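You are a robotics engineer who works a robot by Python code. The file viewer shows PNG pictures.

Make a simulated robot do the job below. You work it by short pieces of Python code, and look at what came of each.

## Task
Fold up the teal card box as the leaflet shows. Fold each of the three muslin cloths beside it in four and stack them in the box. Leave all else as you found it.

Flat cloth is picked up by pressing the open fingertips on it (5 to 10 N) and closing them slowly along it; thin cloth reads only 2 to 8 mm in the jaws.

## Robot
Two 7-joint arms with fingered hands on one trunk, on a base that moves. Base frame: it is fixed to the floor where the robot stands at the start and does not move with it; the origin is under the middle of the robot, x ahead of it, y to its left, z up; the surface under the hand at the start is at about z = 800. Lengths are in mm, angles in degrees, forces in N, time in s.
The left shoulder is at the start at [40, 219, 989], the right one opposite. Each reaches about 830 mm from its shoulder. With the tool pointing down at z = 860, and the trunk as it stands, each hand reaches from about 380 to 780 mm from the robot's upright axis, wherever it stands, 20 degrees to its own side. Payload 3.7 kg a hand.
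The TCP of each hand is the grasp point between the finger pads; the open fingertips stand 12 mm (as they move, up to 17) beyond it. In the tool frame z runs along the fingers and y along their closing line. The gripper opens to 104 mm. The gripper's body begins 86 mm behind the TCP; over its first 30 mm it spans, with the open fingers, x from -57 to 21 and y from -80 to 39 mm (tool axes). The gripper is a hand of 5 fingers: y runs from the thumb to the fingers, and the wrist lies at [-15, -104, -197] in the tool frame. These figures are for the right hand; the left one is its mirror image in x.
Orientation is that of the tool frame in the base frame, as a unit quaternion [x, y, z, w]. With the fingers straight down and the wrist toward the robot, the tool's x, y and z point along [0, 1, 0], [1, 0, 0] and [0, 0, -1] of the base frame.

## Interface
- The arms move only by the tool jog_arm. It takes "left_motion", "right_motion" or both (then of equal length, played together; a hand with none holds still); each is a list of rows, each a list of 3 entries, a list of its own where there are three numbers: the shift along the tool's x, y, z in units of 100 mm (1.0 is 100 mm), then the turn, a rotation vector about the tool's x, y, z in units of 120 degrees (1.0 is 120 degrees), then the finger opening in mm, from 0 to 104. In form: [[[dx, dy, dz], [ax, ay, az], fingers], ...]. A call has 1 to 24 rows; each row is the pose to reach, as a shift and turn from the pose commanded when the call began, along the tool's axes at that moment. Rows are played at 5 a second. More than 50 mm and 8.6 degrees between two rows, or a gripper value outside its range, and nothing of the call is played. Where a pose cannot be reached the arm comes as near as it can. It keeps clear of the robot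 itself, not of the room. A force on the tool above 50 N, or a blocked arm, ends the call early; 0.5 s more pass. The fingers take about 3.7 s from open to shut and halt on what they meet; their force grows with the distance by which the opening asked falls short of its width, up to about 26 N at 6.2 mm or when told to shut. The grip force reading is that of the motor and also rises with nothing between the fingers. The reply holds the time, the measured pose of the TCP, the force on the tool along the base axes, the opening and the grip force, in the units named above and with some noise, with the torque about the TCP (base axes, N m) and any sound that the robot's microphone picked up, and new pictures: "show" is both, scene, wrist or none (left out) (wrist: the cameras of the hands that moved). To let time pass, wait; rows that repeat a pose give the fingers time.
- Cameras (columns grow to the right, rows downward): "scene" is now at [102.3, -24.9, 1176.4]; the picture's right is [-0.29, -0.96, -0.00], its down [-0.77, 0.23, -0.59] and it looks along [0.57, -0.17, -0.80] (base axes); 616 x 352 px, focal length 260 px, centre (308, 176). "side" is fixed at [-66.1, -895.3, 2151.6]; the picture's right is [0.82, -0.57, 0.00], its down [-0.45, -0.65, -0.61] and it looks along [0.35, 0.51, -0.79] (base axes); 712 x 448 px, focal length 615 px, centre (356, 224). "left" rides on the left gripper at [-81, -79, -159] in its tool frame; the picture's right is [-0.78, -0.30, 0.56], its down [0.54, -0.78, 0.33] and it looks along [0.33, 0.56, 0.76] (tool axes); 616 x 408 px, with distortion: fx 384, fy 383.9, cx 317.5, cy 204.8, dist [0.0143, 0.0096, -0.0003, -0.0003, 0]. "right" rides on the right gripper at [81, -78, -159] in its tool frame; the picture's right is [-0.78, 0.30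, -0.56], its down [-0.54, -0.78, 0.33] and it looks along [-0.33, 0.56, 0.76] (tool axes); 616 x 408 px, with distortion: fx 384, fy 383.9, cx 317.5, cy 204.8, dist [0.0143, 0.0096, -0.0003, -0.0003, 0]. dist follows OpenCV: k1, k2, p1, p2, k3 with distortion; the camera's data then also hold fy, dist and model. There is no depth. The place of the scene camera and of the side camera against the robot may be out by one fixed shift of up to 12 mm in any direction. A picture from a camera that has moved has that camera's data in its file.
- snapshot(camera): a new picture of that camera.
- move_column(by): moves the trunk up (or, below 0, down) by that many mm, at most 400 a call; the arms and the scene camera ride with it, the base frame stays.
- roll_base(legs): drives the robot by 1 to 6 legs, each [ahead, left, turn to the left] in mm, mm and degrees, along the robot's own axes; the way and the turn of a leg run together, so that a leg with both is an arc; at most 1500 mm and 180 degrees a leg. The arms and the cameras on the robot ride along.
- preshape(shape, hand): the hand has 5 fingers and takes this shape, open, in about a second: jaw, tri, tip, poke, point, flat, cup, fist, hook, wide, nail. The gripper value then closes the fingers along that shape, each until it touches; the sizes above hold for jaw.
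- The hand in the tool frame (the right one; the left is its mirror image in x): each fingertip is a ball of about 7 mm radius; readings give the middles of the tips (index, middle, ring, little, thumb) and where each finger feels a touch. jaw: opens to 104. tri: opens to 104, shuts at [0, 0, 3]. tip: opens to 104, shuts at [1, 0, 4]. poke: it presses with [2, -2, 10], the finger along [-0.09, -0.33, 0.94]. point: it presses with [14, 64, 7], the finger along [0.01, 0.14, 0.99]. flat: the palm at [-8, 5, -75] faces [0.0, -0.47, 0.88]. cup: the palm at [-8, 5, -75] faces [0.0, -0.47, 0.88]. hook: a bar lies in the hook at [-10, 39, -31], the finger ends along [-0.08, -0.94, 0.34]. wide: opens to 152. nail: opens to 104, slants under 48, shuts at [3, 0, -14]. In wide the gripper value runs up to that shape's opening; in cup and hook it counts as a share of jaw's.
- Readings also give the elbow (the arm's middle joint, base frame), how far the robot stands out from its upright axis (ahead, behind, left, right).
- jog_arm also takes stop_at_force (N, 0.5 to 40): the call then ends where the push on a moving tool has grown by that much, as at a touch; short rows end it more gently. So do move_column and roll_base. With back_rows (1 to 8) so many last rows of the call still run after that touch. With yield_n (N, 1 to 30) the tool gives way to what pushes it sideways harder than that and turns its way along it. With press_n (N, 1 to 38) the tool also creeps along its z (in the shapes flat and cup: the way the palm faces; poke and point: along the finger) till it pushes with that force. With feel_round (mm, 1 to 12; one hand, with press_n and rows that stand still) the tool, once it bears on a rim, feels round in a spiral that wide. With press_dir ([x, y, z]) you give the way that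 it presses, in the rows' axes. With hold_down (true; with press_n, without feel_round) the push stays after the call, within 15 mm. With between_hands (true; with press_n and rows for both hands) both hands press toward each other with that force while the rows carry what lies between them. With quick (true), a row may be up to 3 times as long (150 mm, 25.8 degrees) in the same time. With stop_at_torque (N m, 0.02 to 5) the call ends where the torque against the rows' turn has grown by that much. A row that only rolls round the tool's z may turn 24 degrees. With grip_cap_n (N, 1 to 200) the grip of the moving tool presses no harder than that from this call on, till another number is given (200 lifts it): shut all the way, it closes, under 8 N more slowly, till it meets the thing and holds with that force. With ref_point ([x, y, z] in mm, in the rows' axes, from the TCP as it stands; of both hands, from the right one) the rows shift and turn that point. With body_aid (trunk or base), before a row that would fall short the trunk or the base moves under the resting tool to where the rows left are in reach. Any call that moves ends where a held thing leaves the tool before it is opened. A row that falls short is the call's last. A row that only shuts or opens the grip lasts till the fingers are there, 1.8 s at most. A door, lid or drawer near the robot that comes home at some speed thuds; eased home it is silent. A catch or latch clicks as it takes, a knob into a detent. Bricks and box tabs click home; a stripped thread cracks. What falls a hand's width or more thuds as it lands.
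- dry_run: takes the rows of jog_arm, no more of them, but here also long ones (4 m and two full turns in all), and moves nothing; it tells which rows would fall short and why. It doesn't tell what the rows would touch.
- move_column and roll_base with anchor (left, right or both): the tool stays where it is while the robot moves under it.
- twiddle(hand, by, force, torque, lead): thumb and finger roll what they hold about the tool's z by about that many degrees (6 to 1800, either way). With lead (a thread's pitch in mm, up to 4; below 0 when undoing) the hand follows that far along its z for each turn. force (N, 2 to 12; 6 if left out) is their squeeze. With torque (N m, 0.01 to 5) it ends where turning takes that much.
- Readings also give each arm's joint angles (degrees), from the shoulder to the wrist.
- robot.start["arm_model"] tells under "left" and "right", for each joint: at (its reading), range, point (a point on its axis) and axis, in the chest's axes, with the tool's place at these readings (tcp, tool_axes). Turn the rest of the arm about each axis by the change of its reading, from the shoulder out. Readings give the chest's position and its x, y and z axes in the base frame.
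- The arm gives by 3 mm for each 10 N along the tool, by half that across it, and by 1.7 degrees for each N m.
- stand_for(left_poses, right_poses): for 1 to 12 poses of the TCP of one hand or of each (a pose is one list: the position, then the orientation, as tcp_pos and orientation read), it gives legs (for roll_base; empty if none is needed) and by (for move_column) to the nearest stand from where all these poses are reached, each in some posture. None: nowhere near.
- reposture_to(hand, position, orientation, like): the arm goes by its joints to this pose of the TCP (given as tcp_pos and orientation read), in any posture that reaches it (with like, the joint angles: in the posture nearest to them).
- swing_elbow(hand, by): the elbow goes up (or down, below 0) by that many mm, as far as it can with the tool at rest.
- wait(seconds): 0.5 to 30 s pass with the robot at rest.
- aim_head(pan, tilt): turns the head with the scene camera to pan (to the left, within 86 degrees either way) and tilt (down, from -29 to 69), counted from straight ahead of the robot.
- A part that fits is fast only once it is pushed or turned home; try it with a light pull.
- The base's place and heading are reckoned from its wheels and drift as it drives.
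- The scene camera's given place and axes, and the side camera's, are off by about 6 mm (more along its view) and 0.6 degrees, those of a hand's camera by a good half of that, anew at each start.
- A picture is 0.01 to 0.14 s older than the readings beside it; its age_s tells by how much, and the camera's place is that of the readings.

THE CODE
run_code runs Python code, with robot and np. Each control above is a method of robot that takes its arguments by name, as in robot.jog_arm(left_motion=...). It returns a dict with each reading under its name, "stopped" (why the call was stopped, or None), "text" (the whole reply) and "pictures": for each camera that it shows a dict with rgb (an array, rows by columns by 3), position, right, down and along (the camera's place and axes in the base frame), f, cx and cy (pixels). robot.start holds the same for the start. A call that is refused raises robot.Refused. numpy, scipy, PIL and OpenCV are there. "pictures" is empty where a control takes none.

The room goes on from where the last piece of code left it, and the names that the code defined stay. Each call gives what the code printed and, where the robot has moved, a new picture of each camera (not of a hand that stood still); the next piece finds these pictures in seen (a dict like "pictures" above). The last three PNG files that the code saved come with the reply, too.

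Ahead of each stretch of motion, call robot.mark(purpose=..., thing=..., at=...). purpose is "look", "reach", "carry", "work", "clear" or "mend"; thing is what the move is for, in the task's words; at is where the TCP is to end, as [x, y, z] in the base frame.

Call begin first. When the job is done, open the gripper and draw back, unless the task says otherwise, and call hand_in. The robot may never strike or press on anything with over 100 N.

Request:
begin()

```text
The code runs in /workdir/runs/start0.
t: 0.0
left_tcp_pos: [497.8, 135.5, 1019.0]
left_orientation: [0.707, 0.707, -0.001, 0.002]
left_force: [0.0, 0.0, 0.0]
left_torque: [0.0, 0.0, 0.0]
left_grip_width: 103.7
left_gripper_force: 0.1
left_shape: jaw
left_fingertips: [[-6.4, 58.2, 3.2], [10.6, 58.7, 3.7], [27.7, 59.6, -0.1], [43.3, 57.0, -19.5], [-0.4, -59.0, 1.5]]
left_joint angles: [110.9, 36.9, -73.7, 99.7, 78.3, -98.0, 60.3]
left_elbow: [285.8, 393.9, 1089.1]
right_tcp_pos: [431.3, -286.3, 984.8]
right_orientation: [0.706, 0.708, 0.002, -0.004]
right_force: [0.0, 0.0, 0.0]
right_torque: [0.0, 0.0, 0.0]
right_grip_width: 103.7
right_gripper_force: 0.1
right_shape: jaw
right_fingertips: [[6.8, 58.0, 2.7], [-10.7, 59.1, 4.0], [-27.8, 59.2, -0.2], [-42.4, 57.6, -19.1], [0.0, -59.5, 1.7]]
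right_joint angles: [99.6, 65.9, -60.3, 116.5, -97.5, 98.3, -132.7]
right_elbow: [181.8, -502.1, 1022.9]
trunk travel left (down, up): [-226.0, 246.0]
robot x, y, heading: [-4.1, -0.0, 0.2]
stands out: [570.0, 430.0, 470.0, 580.0]
chest position: [1.3, -0.9, 988.3]
chest axes: [[1.0, 0.0, -0.0012], [0.0, 1.0, 0.0007], [0.0012, -0.0007, 1.0]]
head pan, tilt: [-16.6, 53.4]
at 0 s; pictures: scene, right, left, side
```

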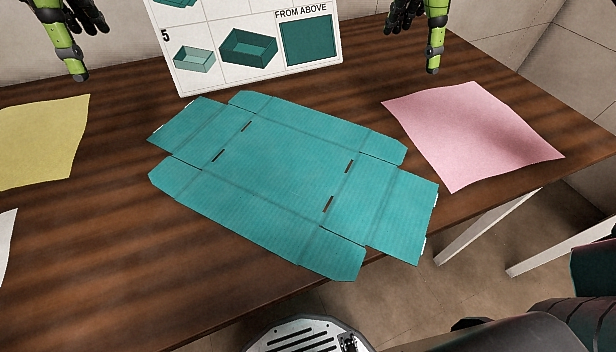

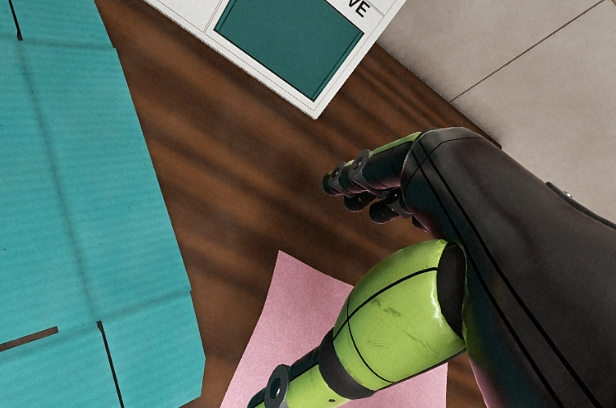

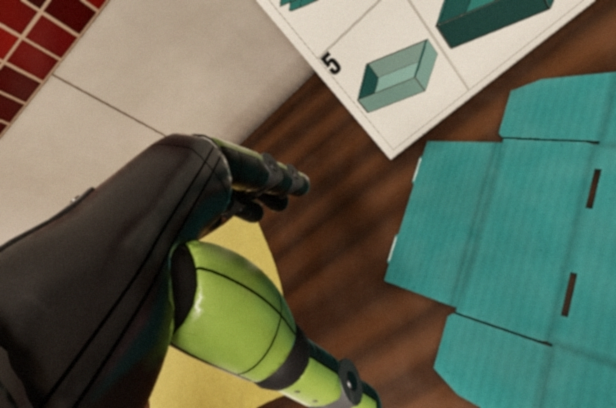

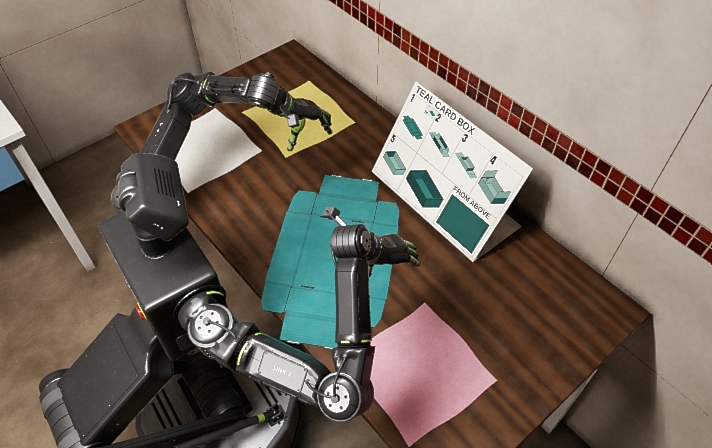

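```python
from PIL import Image
import cv2, json
def save(rgb,name,scale=2,crop=None):
    im=Image.fromarray(np.asarray(rgb).astype(np.uint8))
    if crop: im=im.crop(crop)
    im=im.resize((int(im.width*scale),int(im.height*scale)),Image.LANCZOS); im.save(name)
S=robot.start
print(S.keys())
for k,p in S['pictures'].items():
    print(k,{a:b for a,b in p.items() if a!='rgb'})
print(json.dumps(S['arm_model'],default=str))
save(S['pictures']['side']['rgb'],'a.png',6,(360,70,545,270))
save(S['pictures']['scene']['rgb'],'b.png',2.5)
```

```text
dict_keys(['stopped', 'text', 't', 'left_tcp_pos', 'left_orientation', 'left_force', 'left_torque', 'left_grip_width', 'left_gripper_force', 'left_shape', 'left_fingertips', 'left_joint angles', 'left_elbow', 'right_tcp_pos', 'right_orientation', 'right_force', 'right_torque', 'right_grip_width', 'right_gripper_force', 'right_shape', 'right_fingertips', 'right_joint angles', 'right_elbow', 'trunk travel left (down, up)', 'robot x, y, heading', 'stands out', 'chest position', 'chest axes', 'head pan, tilt', 'pictures', 'arm_model'])
scene {'position': array([ 102.3,  -24.9, 1176.4]), 'right': array([-2.854e-01, -9.584e-01, -4.000e-04]), 'down': array([-0.7704,  0.2296, -0.5948]), 'along': array([ 0.5702, -0.1695, -0.8038]), 'f': 259.7, 'cx': 308.0, 'cy': 176.0, 'age_s': 0.042}
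right {'position': array([ 353.1, -205.7, 1144.5]), 'right': array([ 0.2985, -0.7806,  0.5491]), 'down': array([-0.7757, -0.5336, -0.337 ]), 'along': array([ 0.556 , -0.3253, -0.7648]), 'f': 384.0, 'cx': 317.5, 'cy': 204.8, 'fy': 383.9, 'dist': array([ 0.0143,  0.0096, -0.0003, -0.0003,  0.    ]), 'model': 'radial', 'age_s': 0.037}
left {'position': array([ 418.8,   54.2, 1177.6]), 'right': array([-0.296 , -0.7777, -0.5546]), 'down': array([-0.7752,  0.5348, -0.3362]), 'along': array([ 0.5581,  0.3304, -0.7612]), 'f': 384.0, 'cx': 317.5, 'cy': 204.8, 'fy': 383.9, 'dist': array([ 0.0143,  0.0096, -0.0003, -0.0003,  0.    ]), 'model': 'radial', 'age_s': 0.04}
side {'position': array([ -66.1, -895.3, 2151.6]), 'right': array([ 0.8242, -0.5664,  0.    ]), 'down': array([-0.4473, -0.6508, -0.6135]), 'along': array([ 0.3475,  0.5056, -0.7897]), 'f': 615.4, 'cx': 356.0, 'cy': 224.0, 'age_s': 0.082}
{"left": {"at": [110.92, 36.94, -73.73, 99.75, 78.34, -98.0, 60.31], "range": [[-66.0, 170.0], [-23.0, 147.0], [-147.0, 147.0], [2.0, 144.0], [-164.0, 164.0], [-115.0, 115.0], [-172.0, 172.0]], "point": [[38.8, 151.4, 0.5], [38.8, 219.9, 0.5], [109.8, 277.1, 27.7], [284.3, 395.3, 100.5], [329.1, 324.1, 146.5], [390.0, 153.4, 228.8], [423.3, 153.1, 185.1]], "axis": [[0.0, -1.0, 0.0007], [-0.3581, 0.0007, 0.9337], [-0.7462, -0.6012, -0.2858], [0.501, -0.2246, -0.8358], [-0.3057, 0.8576, -0.4136], [-0.6917, -0.4986, -0.5225], [-0.6054, 0.0058, 0.7959]], "slides": [false, false, false, false, false, false, false], "tcp": [495.3, 137.0, 32.2], "tool_axes": [[0.0005, 1.0, -0.0069], [1.0, -0.0005, 0.0045], [0.0045, -0.0069, -1.0]]}, "right": {"at": [99.6, 65.88, -60.31, 116.52, -97.53, 98.34, -132.69], "range": [[-66.0, 170.0], [-23.0, 147.0], [-147.0, 147.0], [2.0, 144.0], [-164.0, 164.0],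 [-115.0, 115.0], [-172.0, 172.0]], "point": [[38.8, -149.9, 0.7], [38.8, -218.4, 0.8], [77.1, -305.2, 7.4], [180.6, -500.8, 35.2], [235.7, -446.0, 91.2], [324.3, -301.5, 195.7], [357.5, -301.1, 151.8]], "axis": [[0.0, -1.0, 0.0007], [0.1679, -0.0007, -0.9858], [0.4028, -0.9127, 0.0693], [-0.5915, -0.2018, 0.7806], [0.4451, 0.7255, 0.5249], [-0.5889, 0.6787, -0.4388], [0.6029, 0.0073, -0.7978]], "slides": [false, false, false, false, false, false, false], "tcp": [429.0, -284.9, -1.3], "tool_axes": [[-0.0036, 1.0, 0.0064], [1.0, 0.0036, 0.0013], [0.0013, 0.0064, -1.0]]}}
at 0 s; pictures: a.png, b.png
```

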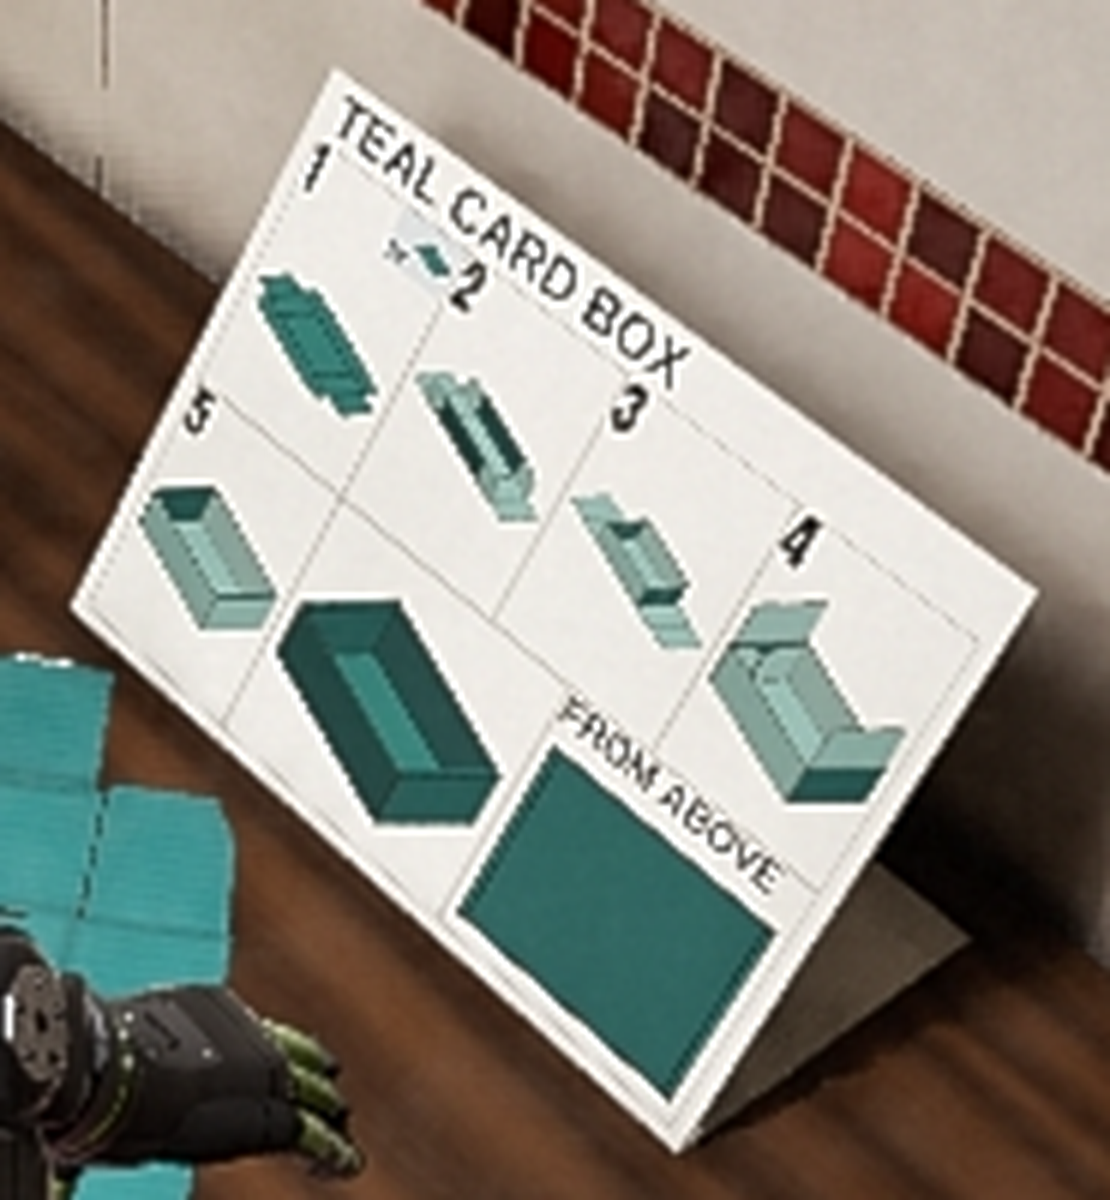

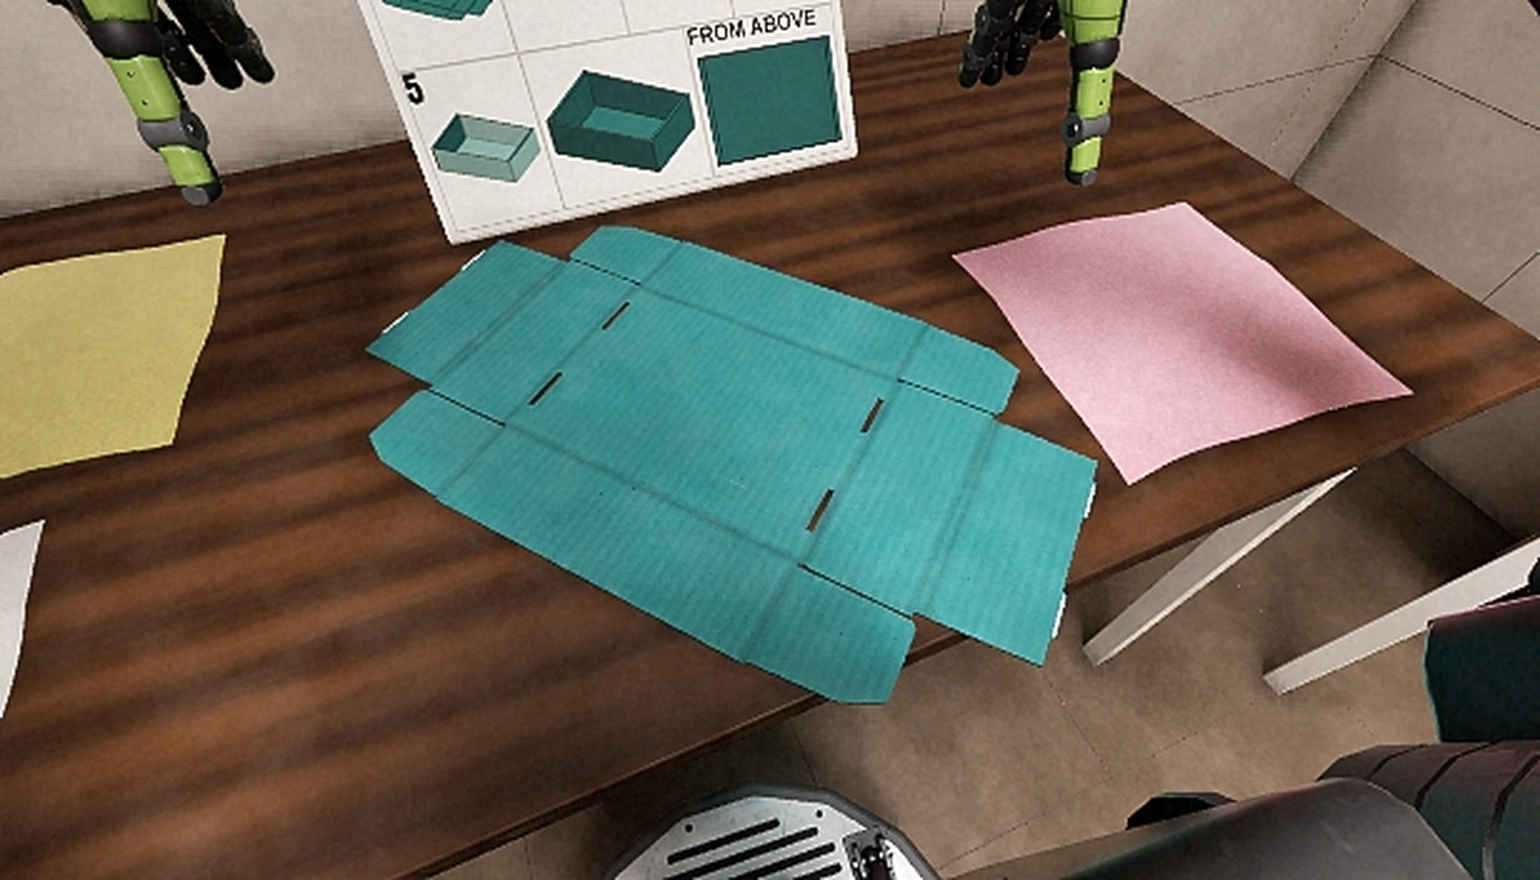

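```python
robot.mark(purpose="look", thing="leaflet", at=[497.8,135.5,1019.0])
r=robot.aim_head(pan=-8,tilt=26)
pl=r['pictures']['scene']; save(pl['rgb'],'a.png',5,(170,60,450,290))
save(pl['rgb'],'b.png',2)
robot.mark(purpose="look", thing="muslin cloths", at=[497.8,135.5,1019.0])
r=robot.aim_head(pan=38,tilt=50)
pc=r['pictures']['scene']; save(pc['rgb'],'c.png',2.5)
print(r['text'])
```

```text
t: 2.9
left_tcp_pos: [497.6, 135.6, 1018.9]
left_orientation: [0.707, 0.707, -0.001, 0.002]
left_force: [0.1, -0.1, 0.2]
left_torque: [0.01, 0.02, 0.01]
left_grip_width: 103.7
left_gripper_force: 0.0
left_shape: jaw
left_fingertips: [[-6.4, 58.2, 3.2], [10.6, 58.7, 3.7], [27.7, 59.6, -0.1], [43.3, 57.0, -19.5], [-0.4, -59.0, 1.5]]
left_joint angles: [110.9, 36.9, -73.7, 99.7, 78.4, -98.1, 60.3]
left_elbow: [285.8, 393.9, 1089.1]
right_tcp_pos: [431.1, -286.1, 985.1]
right_orientation: [0.706, 0.708, 0.002, -0.004]
right_force: [-0.1, -0.1, 0.0]
right_torque: [0.01, -0.02, 0.01]
right_grip_width: 103.7
right_gripper_force: 0.0
right_shape: jaw
right_fingertips: [[6.8, 58.0, 2.7], [-10.7, 59.1, 4.0], [-27.8, 59.2, -0.2], [-42.4, 57.6, -19.1], [0.0, -59.5, 1.7]]
right_joint angles: [99.6, 65.8, -60.3, 116.5, -97.4, 98.4, -132.7]
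right_elbow: [182.0, -501.0, 1022.9]
trunk travel left (down, up): [-226.0, 246.0]
robot x, y, heading: [-4.1, -0.0, 0.2]
stands out: [570.0, 430.0, 470.0, 580.0]
chest position: [1.3, -0.9, 988.3]
chest axes: [[1.0, 0.0, -0.0012], [0.0, 1.0, 0.0007], [0.0012, -0.0007, 1.0]]
head pan, tilt: [38.0, 50.0]
at 3 s; pictures: scene, side, a.png, b.png, c.png
```

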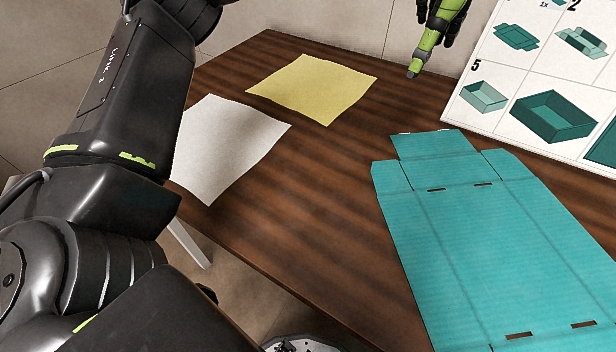

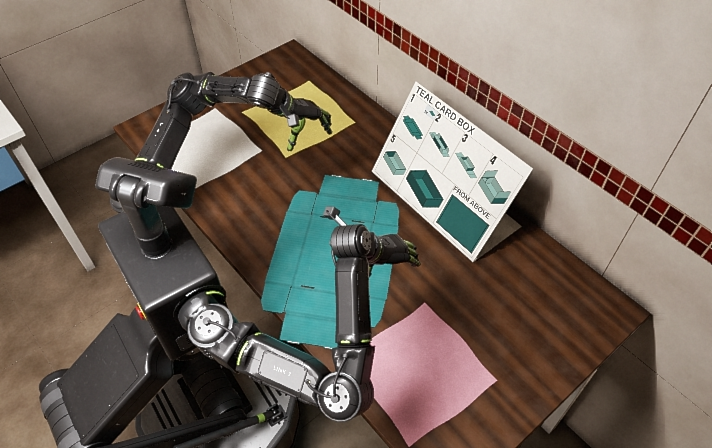

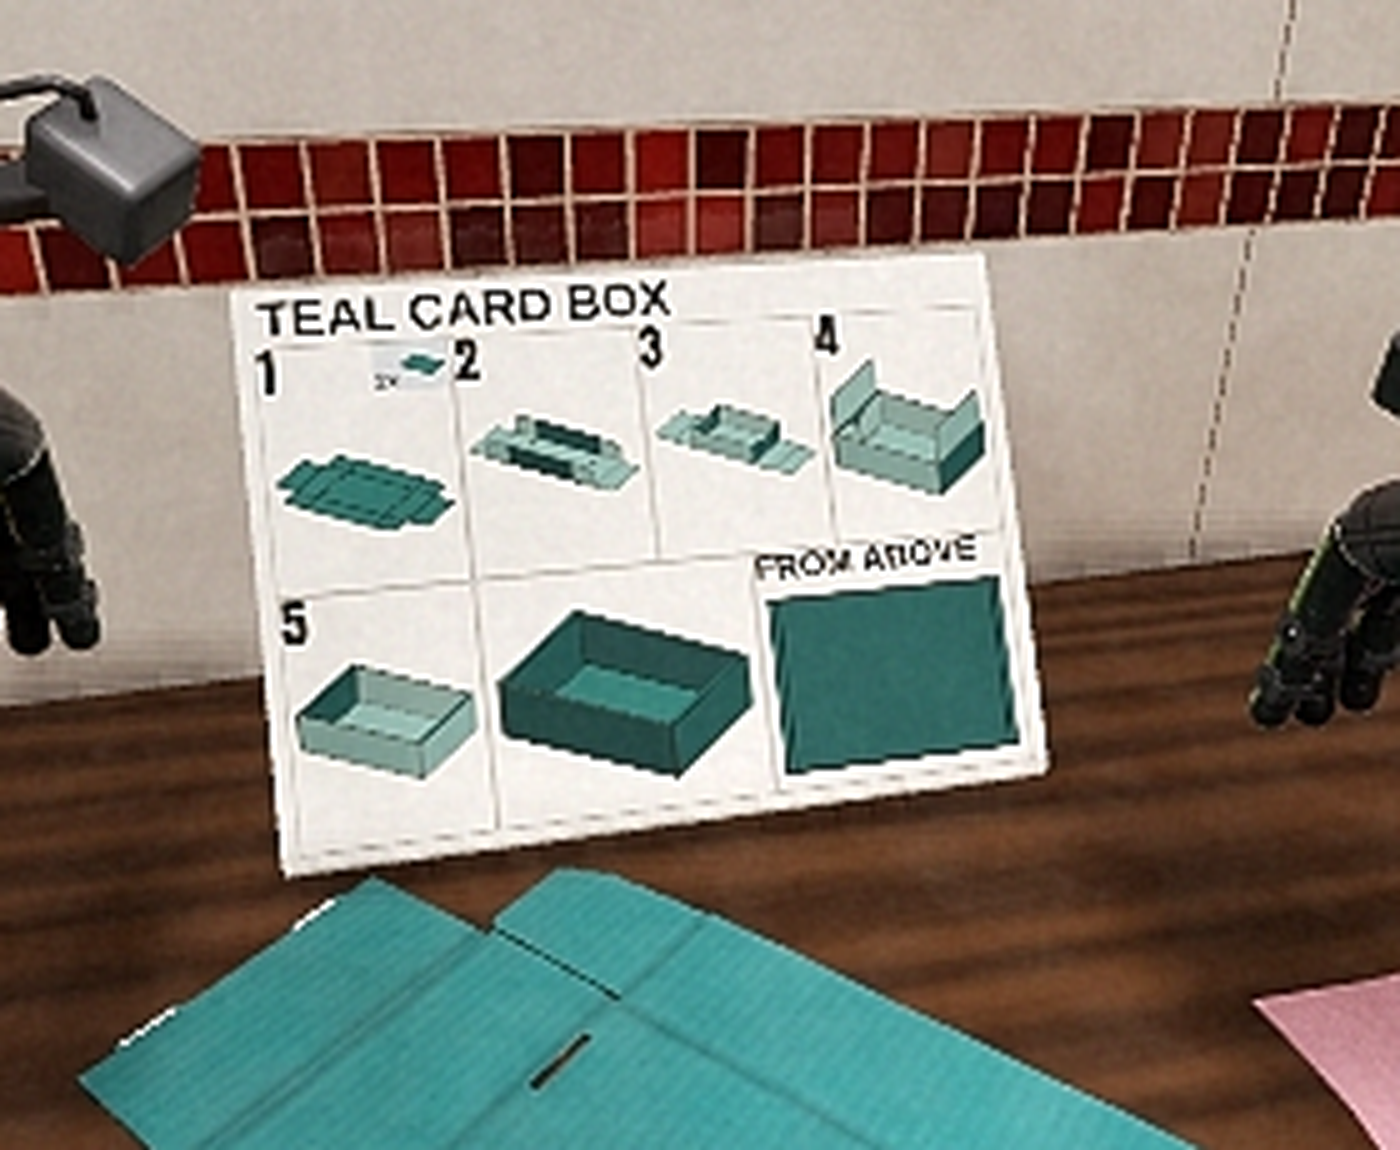

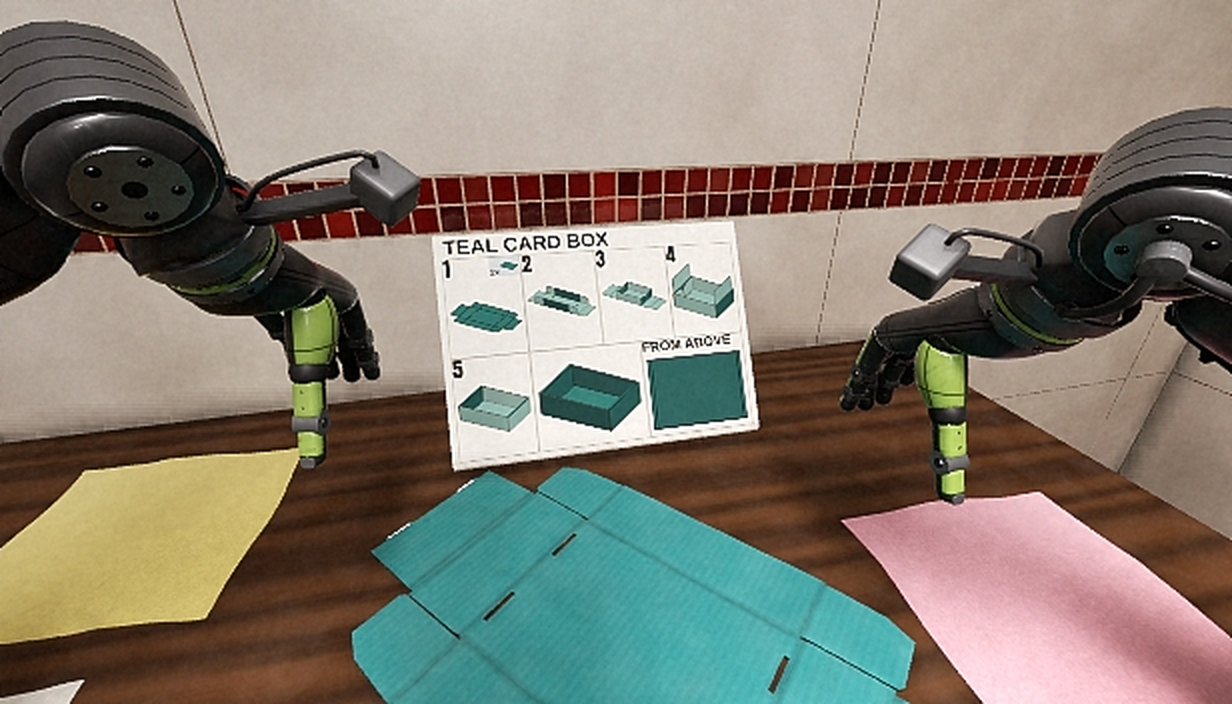

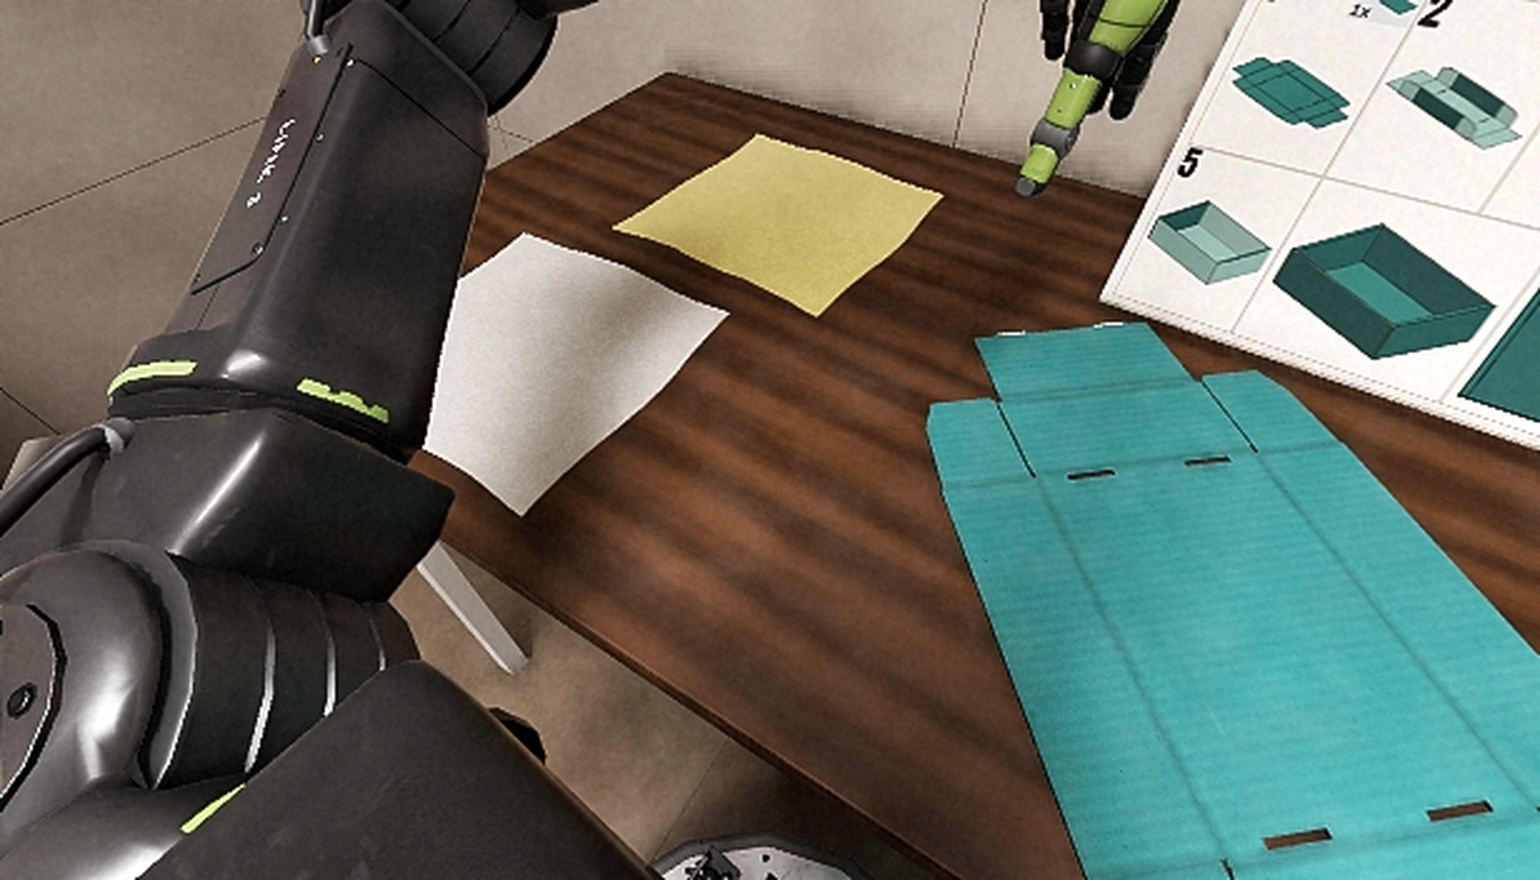

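```python
from scipy.spatial.transform import Rotation as Rot
np.set_printoptions(precision=1,suppress=True,linewidth=160)
def proj(p,X):
    X=np.asarray(X,float); d=X-p['position']
    z=d@p['along']; x=d@p['right']/z; y=d@p['down']/z
    if 'dist' in p:
        k1,k2,p1,p2,k3=p['dist']; r2=x*x+y*y; k=1+k1*r2+k2*r2**2+k3*r2**3
        x,y=x*k+2*p1*x*y+p2*(r2+2*x*x), y*k+p1*(r2+2*y*y)+2*p2*x*y
    u=p['cx']+p['f']*x; v=p['cy']+p.get('fy',p['f'])*y
    u=np.where(z>0,u,-1e4)
    return np.stack([u,v],-1)
def ray(p,u,v):
    x=(u-p['cx'])/p['f']; y=(v-p['cy'])/p.get('fy',p['f'])
    if 'dist' in p:
        x,y=cv2.undistortPoints(np.array([[[x,y]]],float),np.eye(3),np.array(p['dist'],float))[0,0]
    d=p['along']+x*p['right']+y*p['down']; return d/np.linalg.norm(d)
def hit(p,u,v,z=800):
    d=ray(p,u,v); return p['position']+d*(z-p['position'][2])/d[2]
def tri(obs):
    A=np.zeros((3,3));b=np.zeros(3)
    for p,u,v in obs:
        d=ray(p,u,v);M=np.eye(3)-np.outer(d,d);A+=M;b+=M@p['position']
    X=np.linalg.solve(A,b)
    return X,[np.linalg.norm(np.cross(ray(p,u,v),X-p['position'])).round(1) for p,u,v in obs]
def ortho(p,name,xr=(100,800),yr=(-700,800),z=800,s=1.0,grid=100,ret=False):
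    xs=xr[1]-np.arange(int((xr[1]-xr[0])*s))/s; ys=yr[1]-np.arange(int((yr[1]-yr[0])*s))/s
    Y,X=np.meshgrid(ys,xs); uv=proj(p,np.stack([X,Y,np.full_like(X,z)],-1)).astype(np.float32)-0.5
    im=cv2.remap(np.asarray(p['rgb']).astype(np.uint8),uv[...,0],uv[...,1],cv2.INTER_CUBIC)
    if ret: return im
    if grid:
        ov=im.copy()
        for x in range(int(np.ceil(xr[0]/grid)*grid),xr[1]+1,grid):
            v=int((xr[1]-x)*s); cv2.line(ov,(0,v),(im.shape[1],v),(255,255,0),1); cv2.putText(im,str(x),(2,v-2),0,0.45,(255,255,0),1);cv2.putText(ov,str(x),(2,v-2),0,0.45,(255,255,0),1)
        for y in range(int(np.ceil(yr[0]/grid)*grid),yr[1]+1,grid):
            u=int((yr[1]-y)*s); cv2.line(ov,(u,0),(u,im.shape[0]),(255,255,0),1); cv2.putText(im,str(y),(u+2,12),0,0.45,(255,255,0),1);cv2.putText(ov,str(y),(u+2,12),0,0.45,(255,255,0),1)
        im=cv2.addWeighted(im,0.7,ov,0.3,0)
    Image.fromarray(im).save(name)
P0=S['pictures']
ortho(P0['scene'],'a.png',xr=(100,700),yr=(-350,300),s=2,grid=50)
ortho(P0['side'],'b.png',xr=(100,850),yr=(-750,950),s=1)
ortho(pc,'c.png',xr=(100,850),yr=(-200,950),s=1.3)
```

```text
at 3 s; pictures: a.png, b.png, c.png
```

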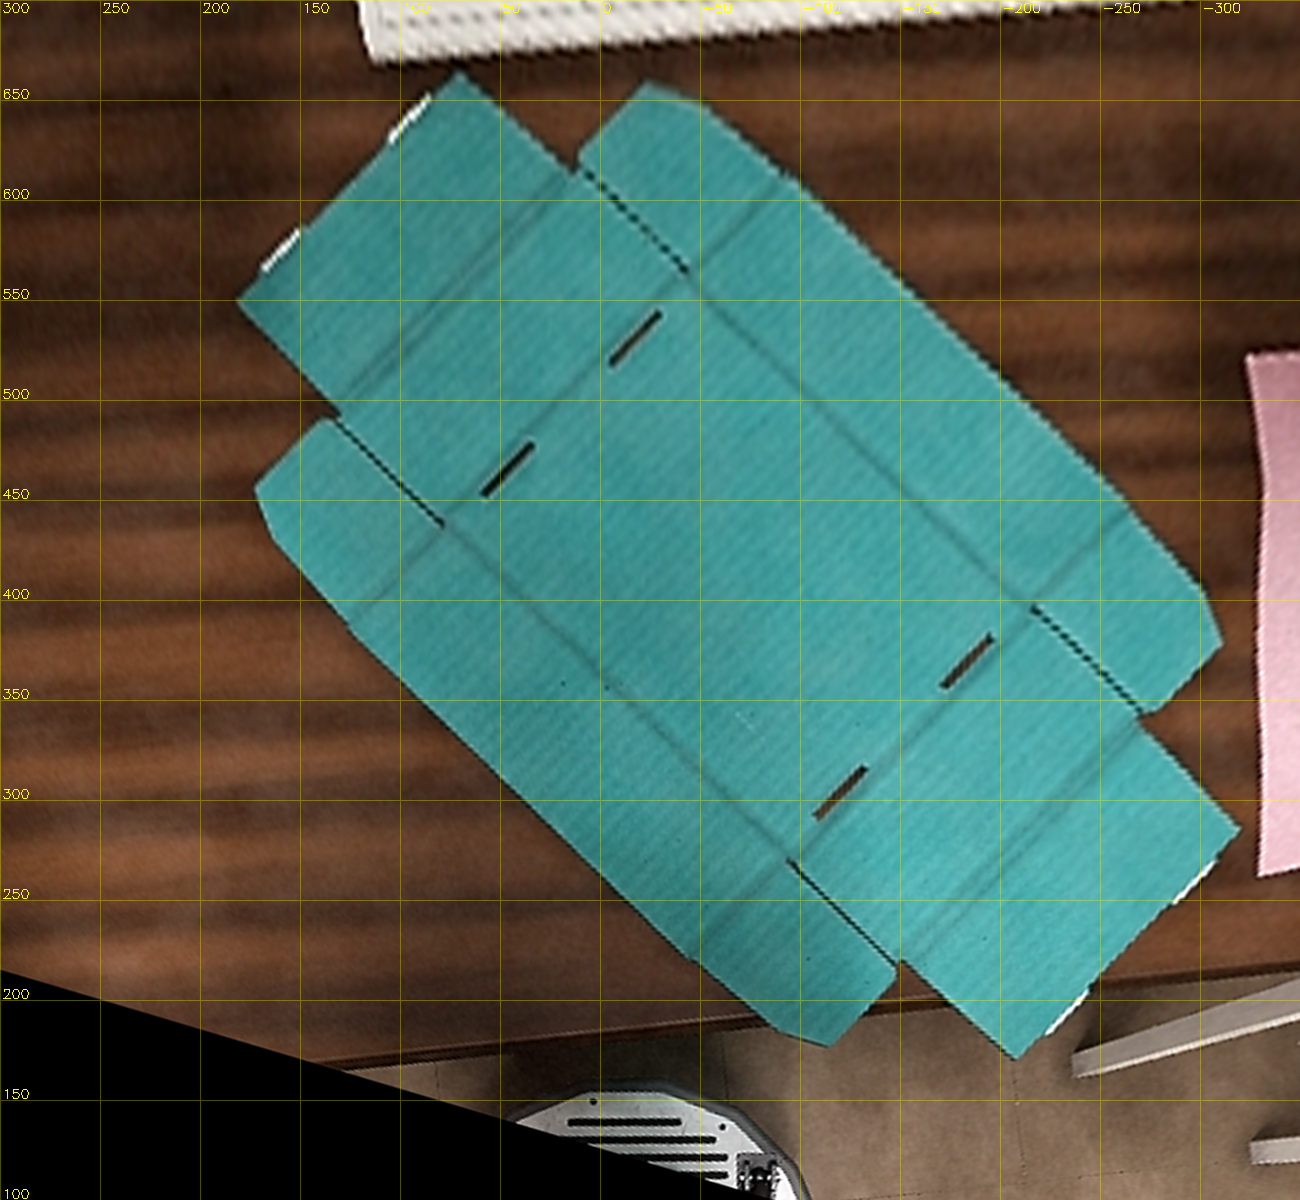

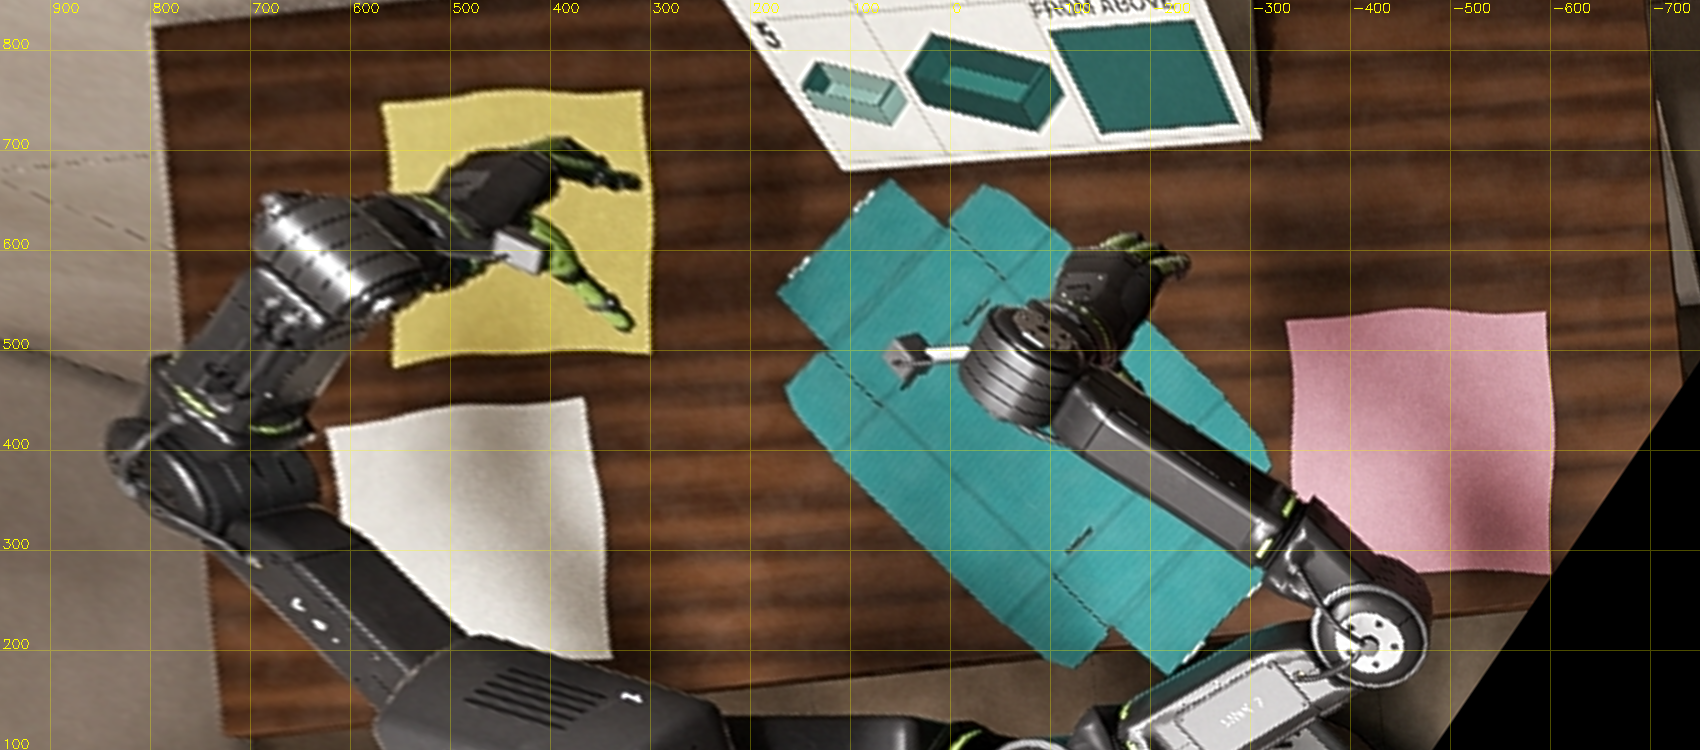

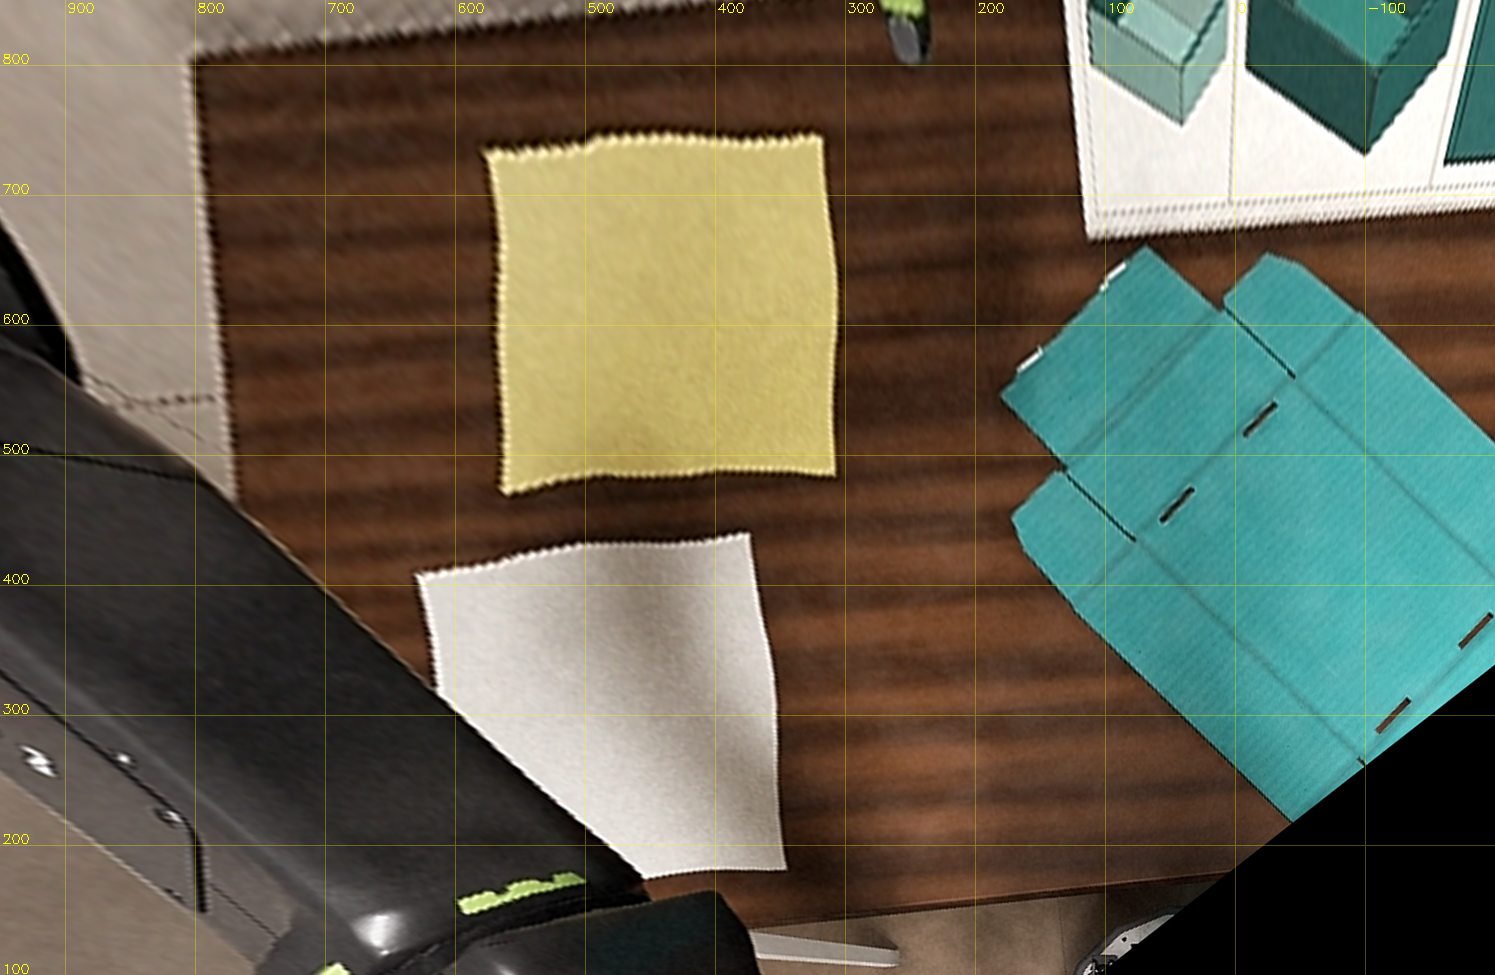

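```python
def snap(cam,n=1):
    ps=[robot.snapshot(camera=cam) for i in range(n)]
    ps=[p['pictures'][cam] if 'pictures' in p else p for p in ps]
    p=dict(ps[-1]); p['rgb']=np.mean([q['rgb'] for q in ps],0).round().astype(np.uint8); return p
pL=snap('left',6); pR=snap('right',6); pS=snap('scene',6)
ortho(pL,'a.png',xr=(380,720),yr=(-150,250),s=3,grid=50)
ortho(pR,'b.png',xr=(300,720),yr=(-380,20),s=3,grid=50)
save(pS['rgb'],'c.png',5,(350,110,616,352))
```

```text
at 3 s; pictures: a.png, b.png, c.png
```

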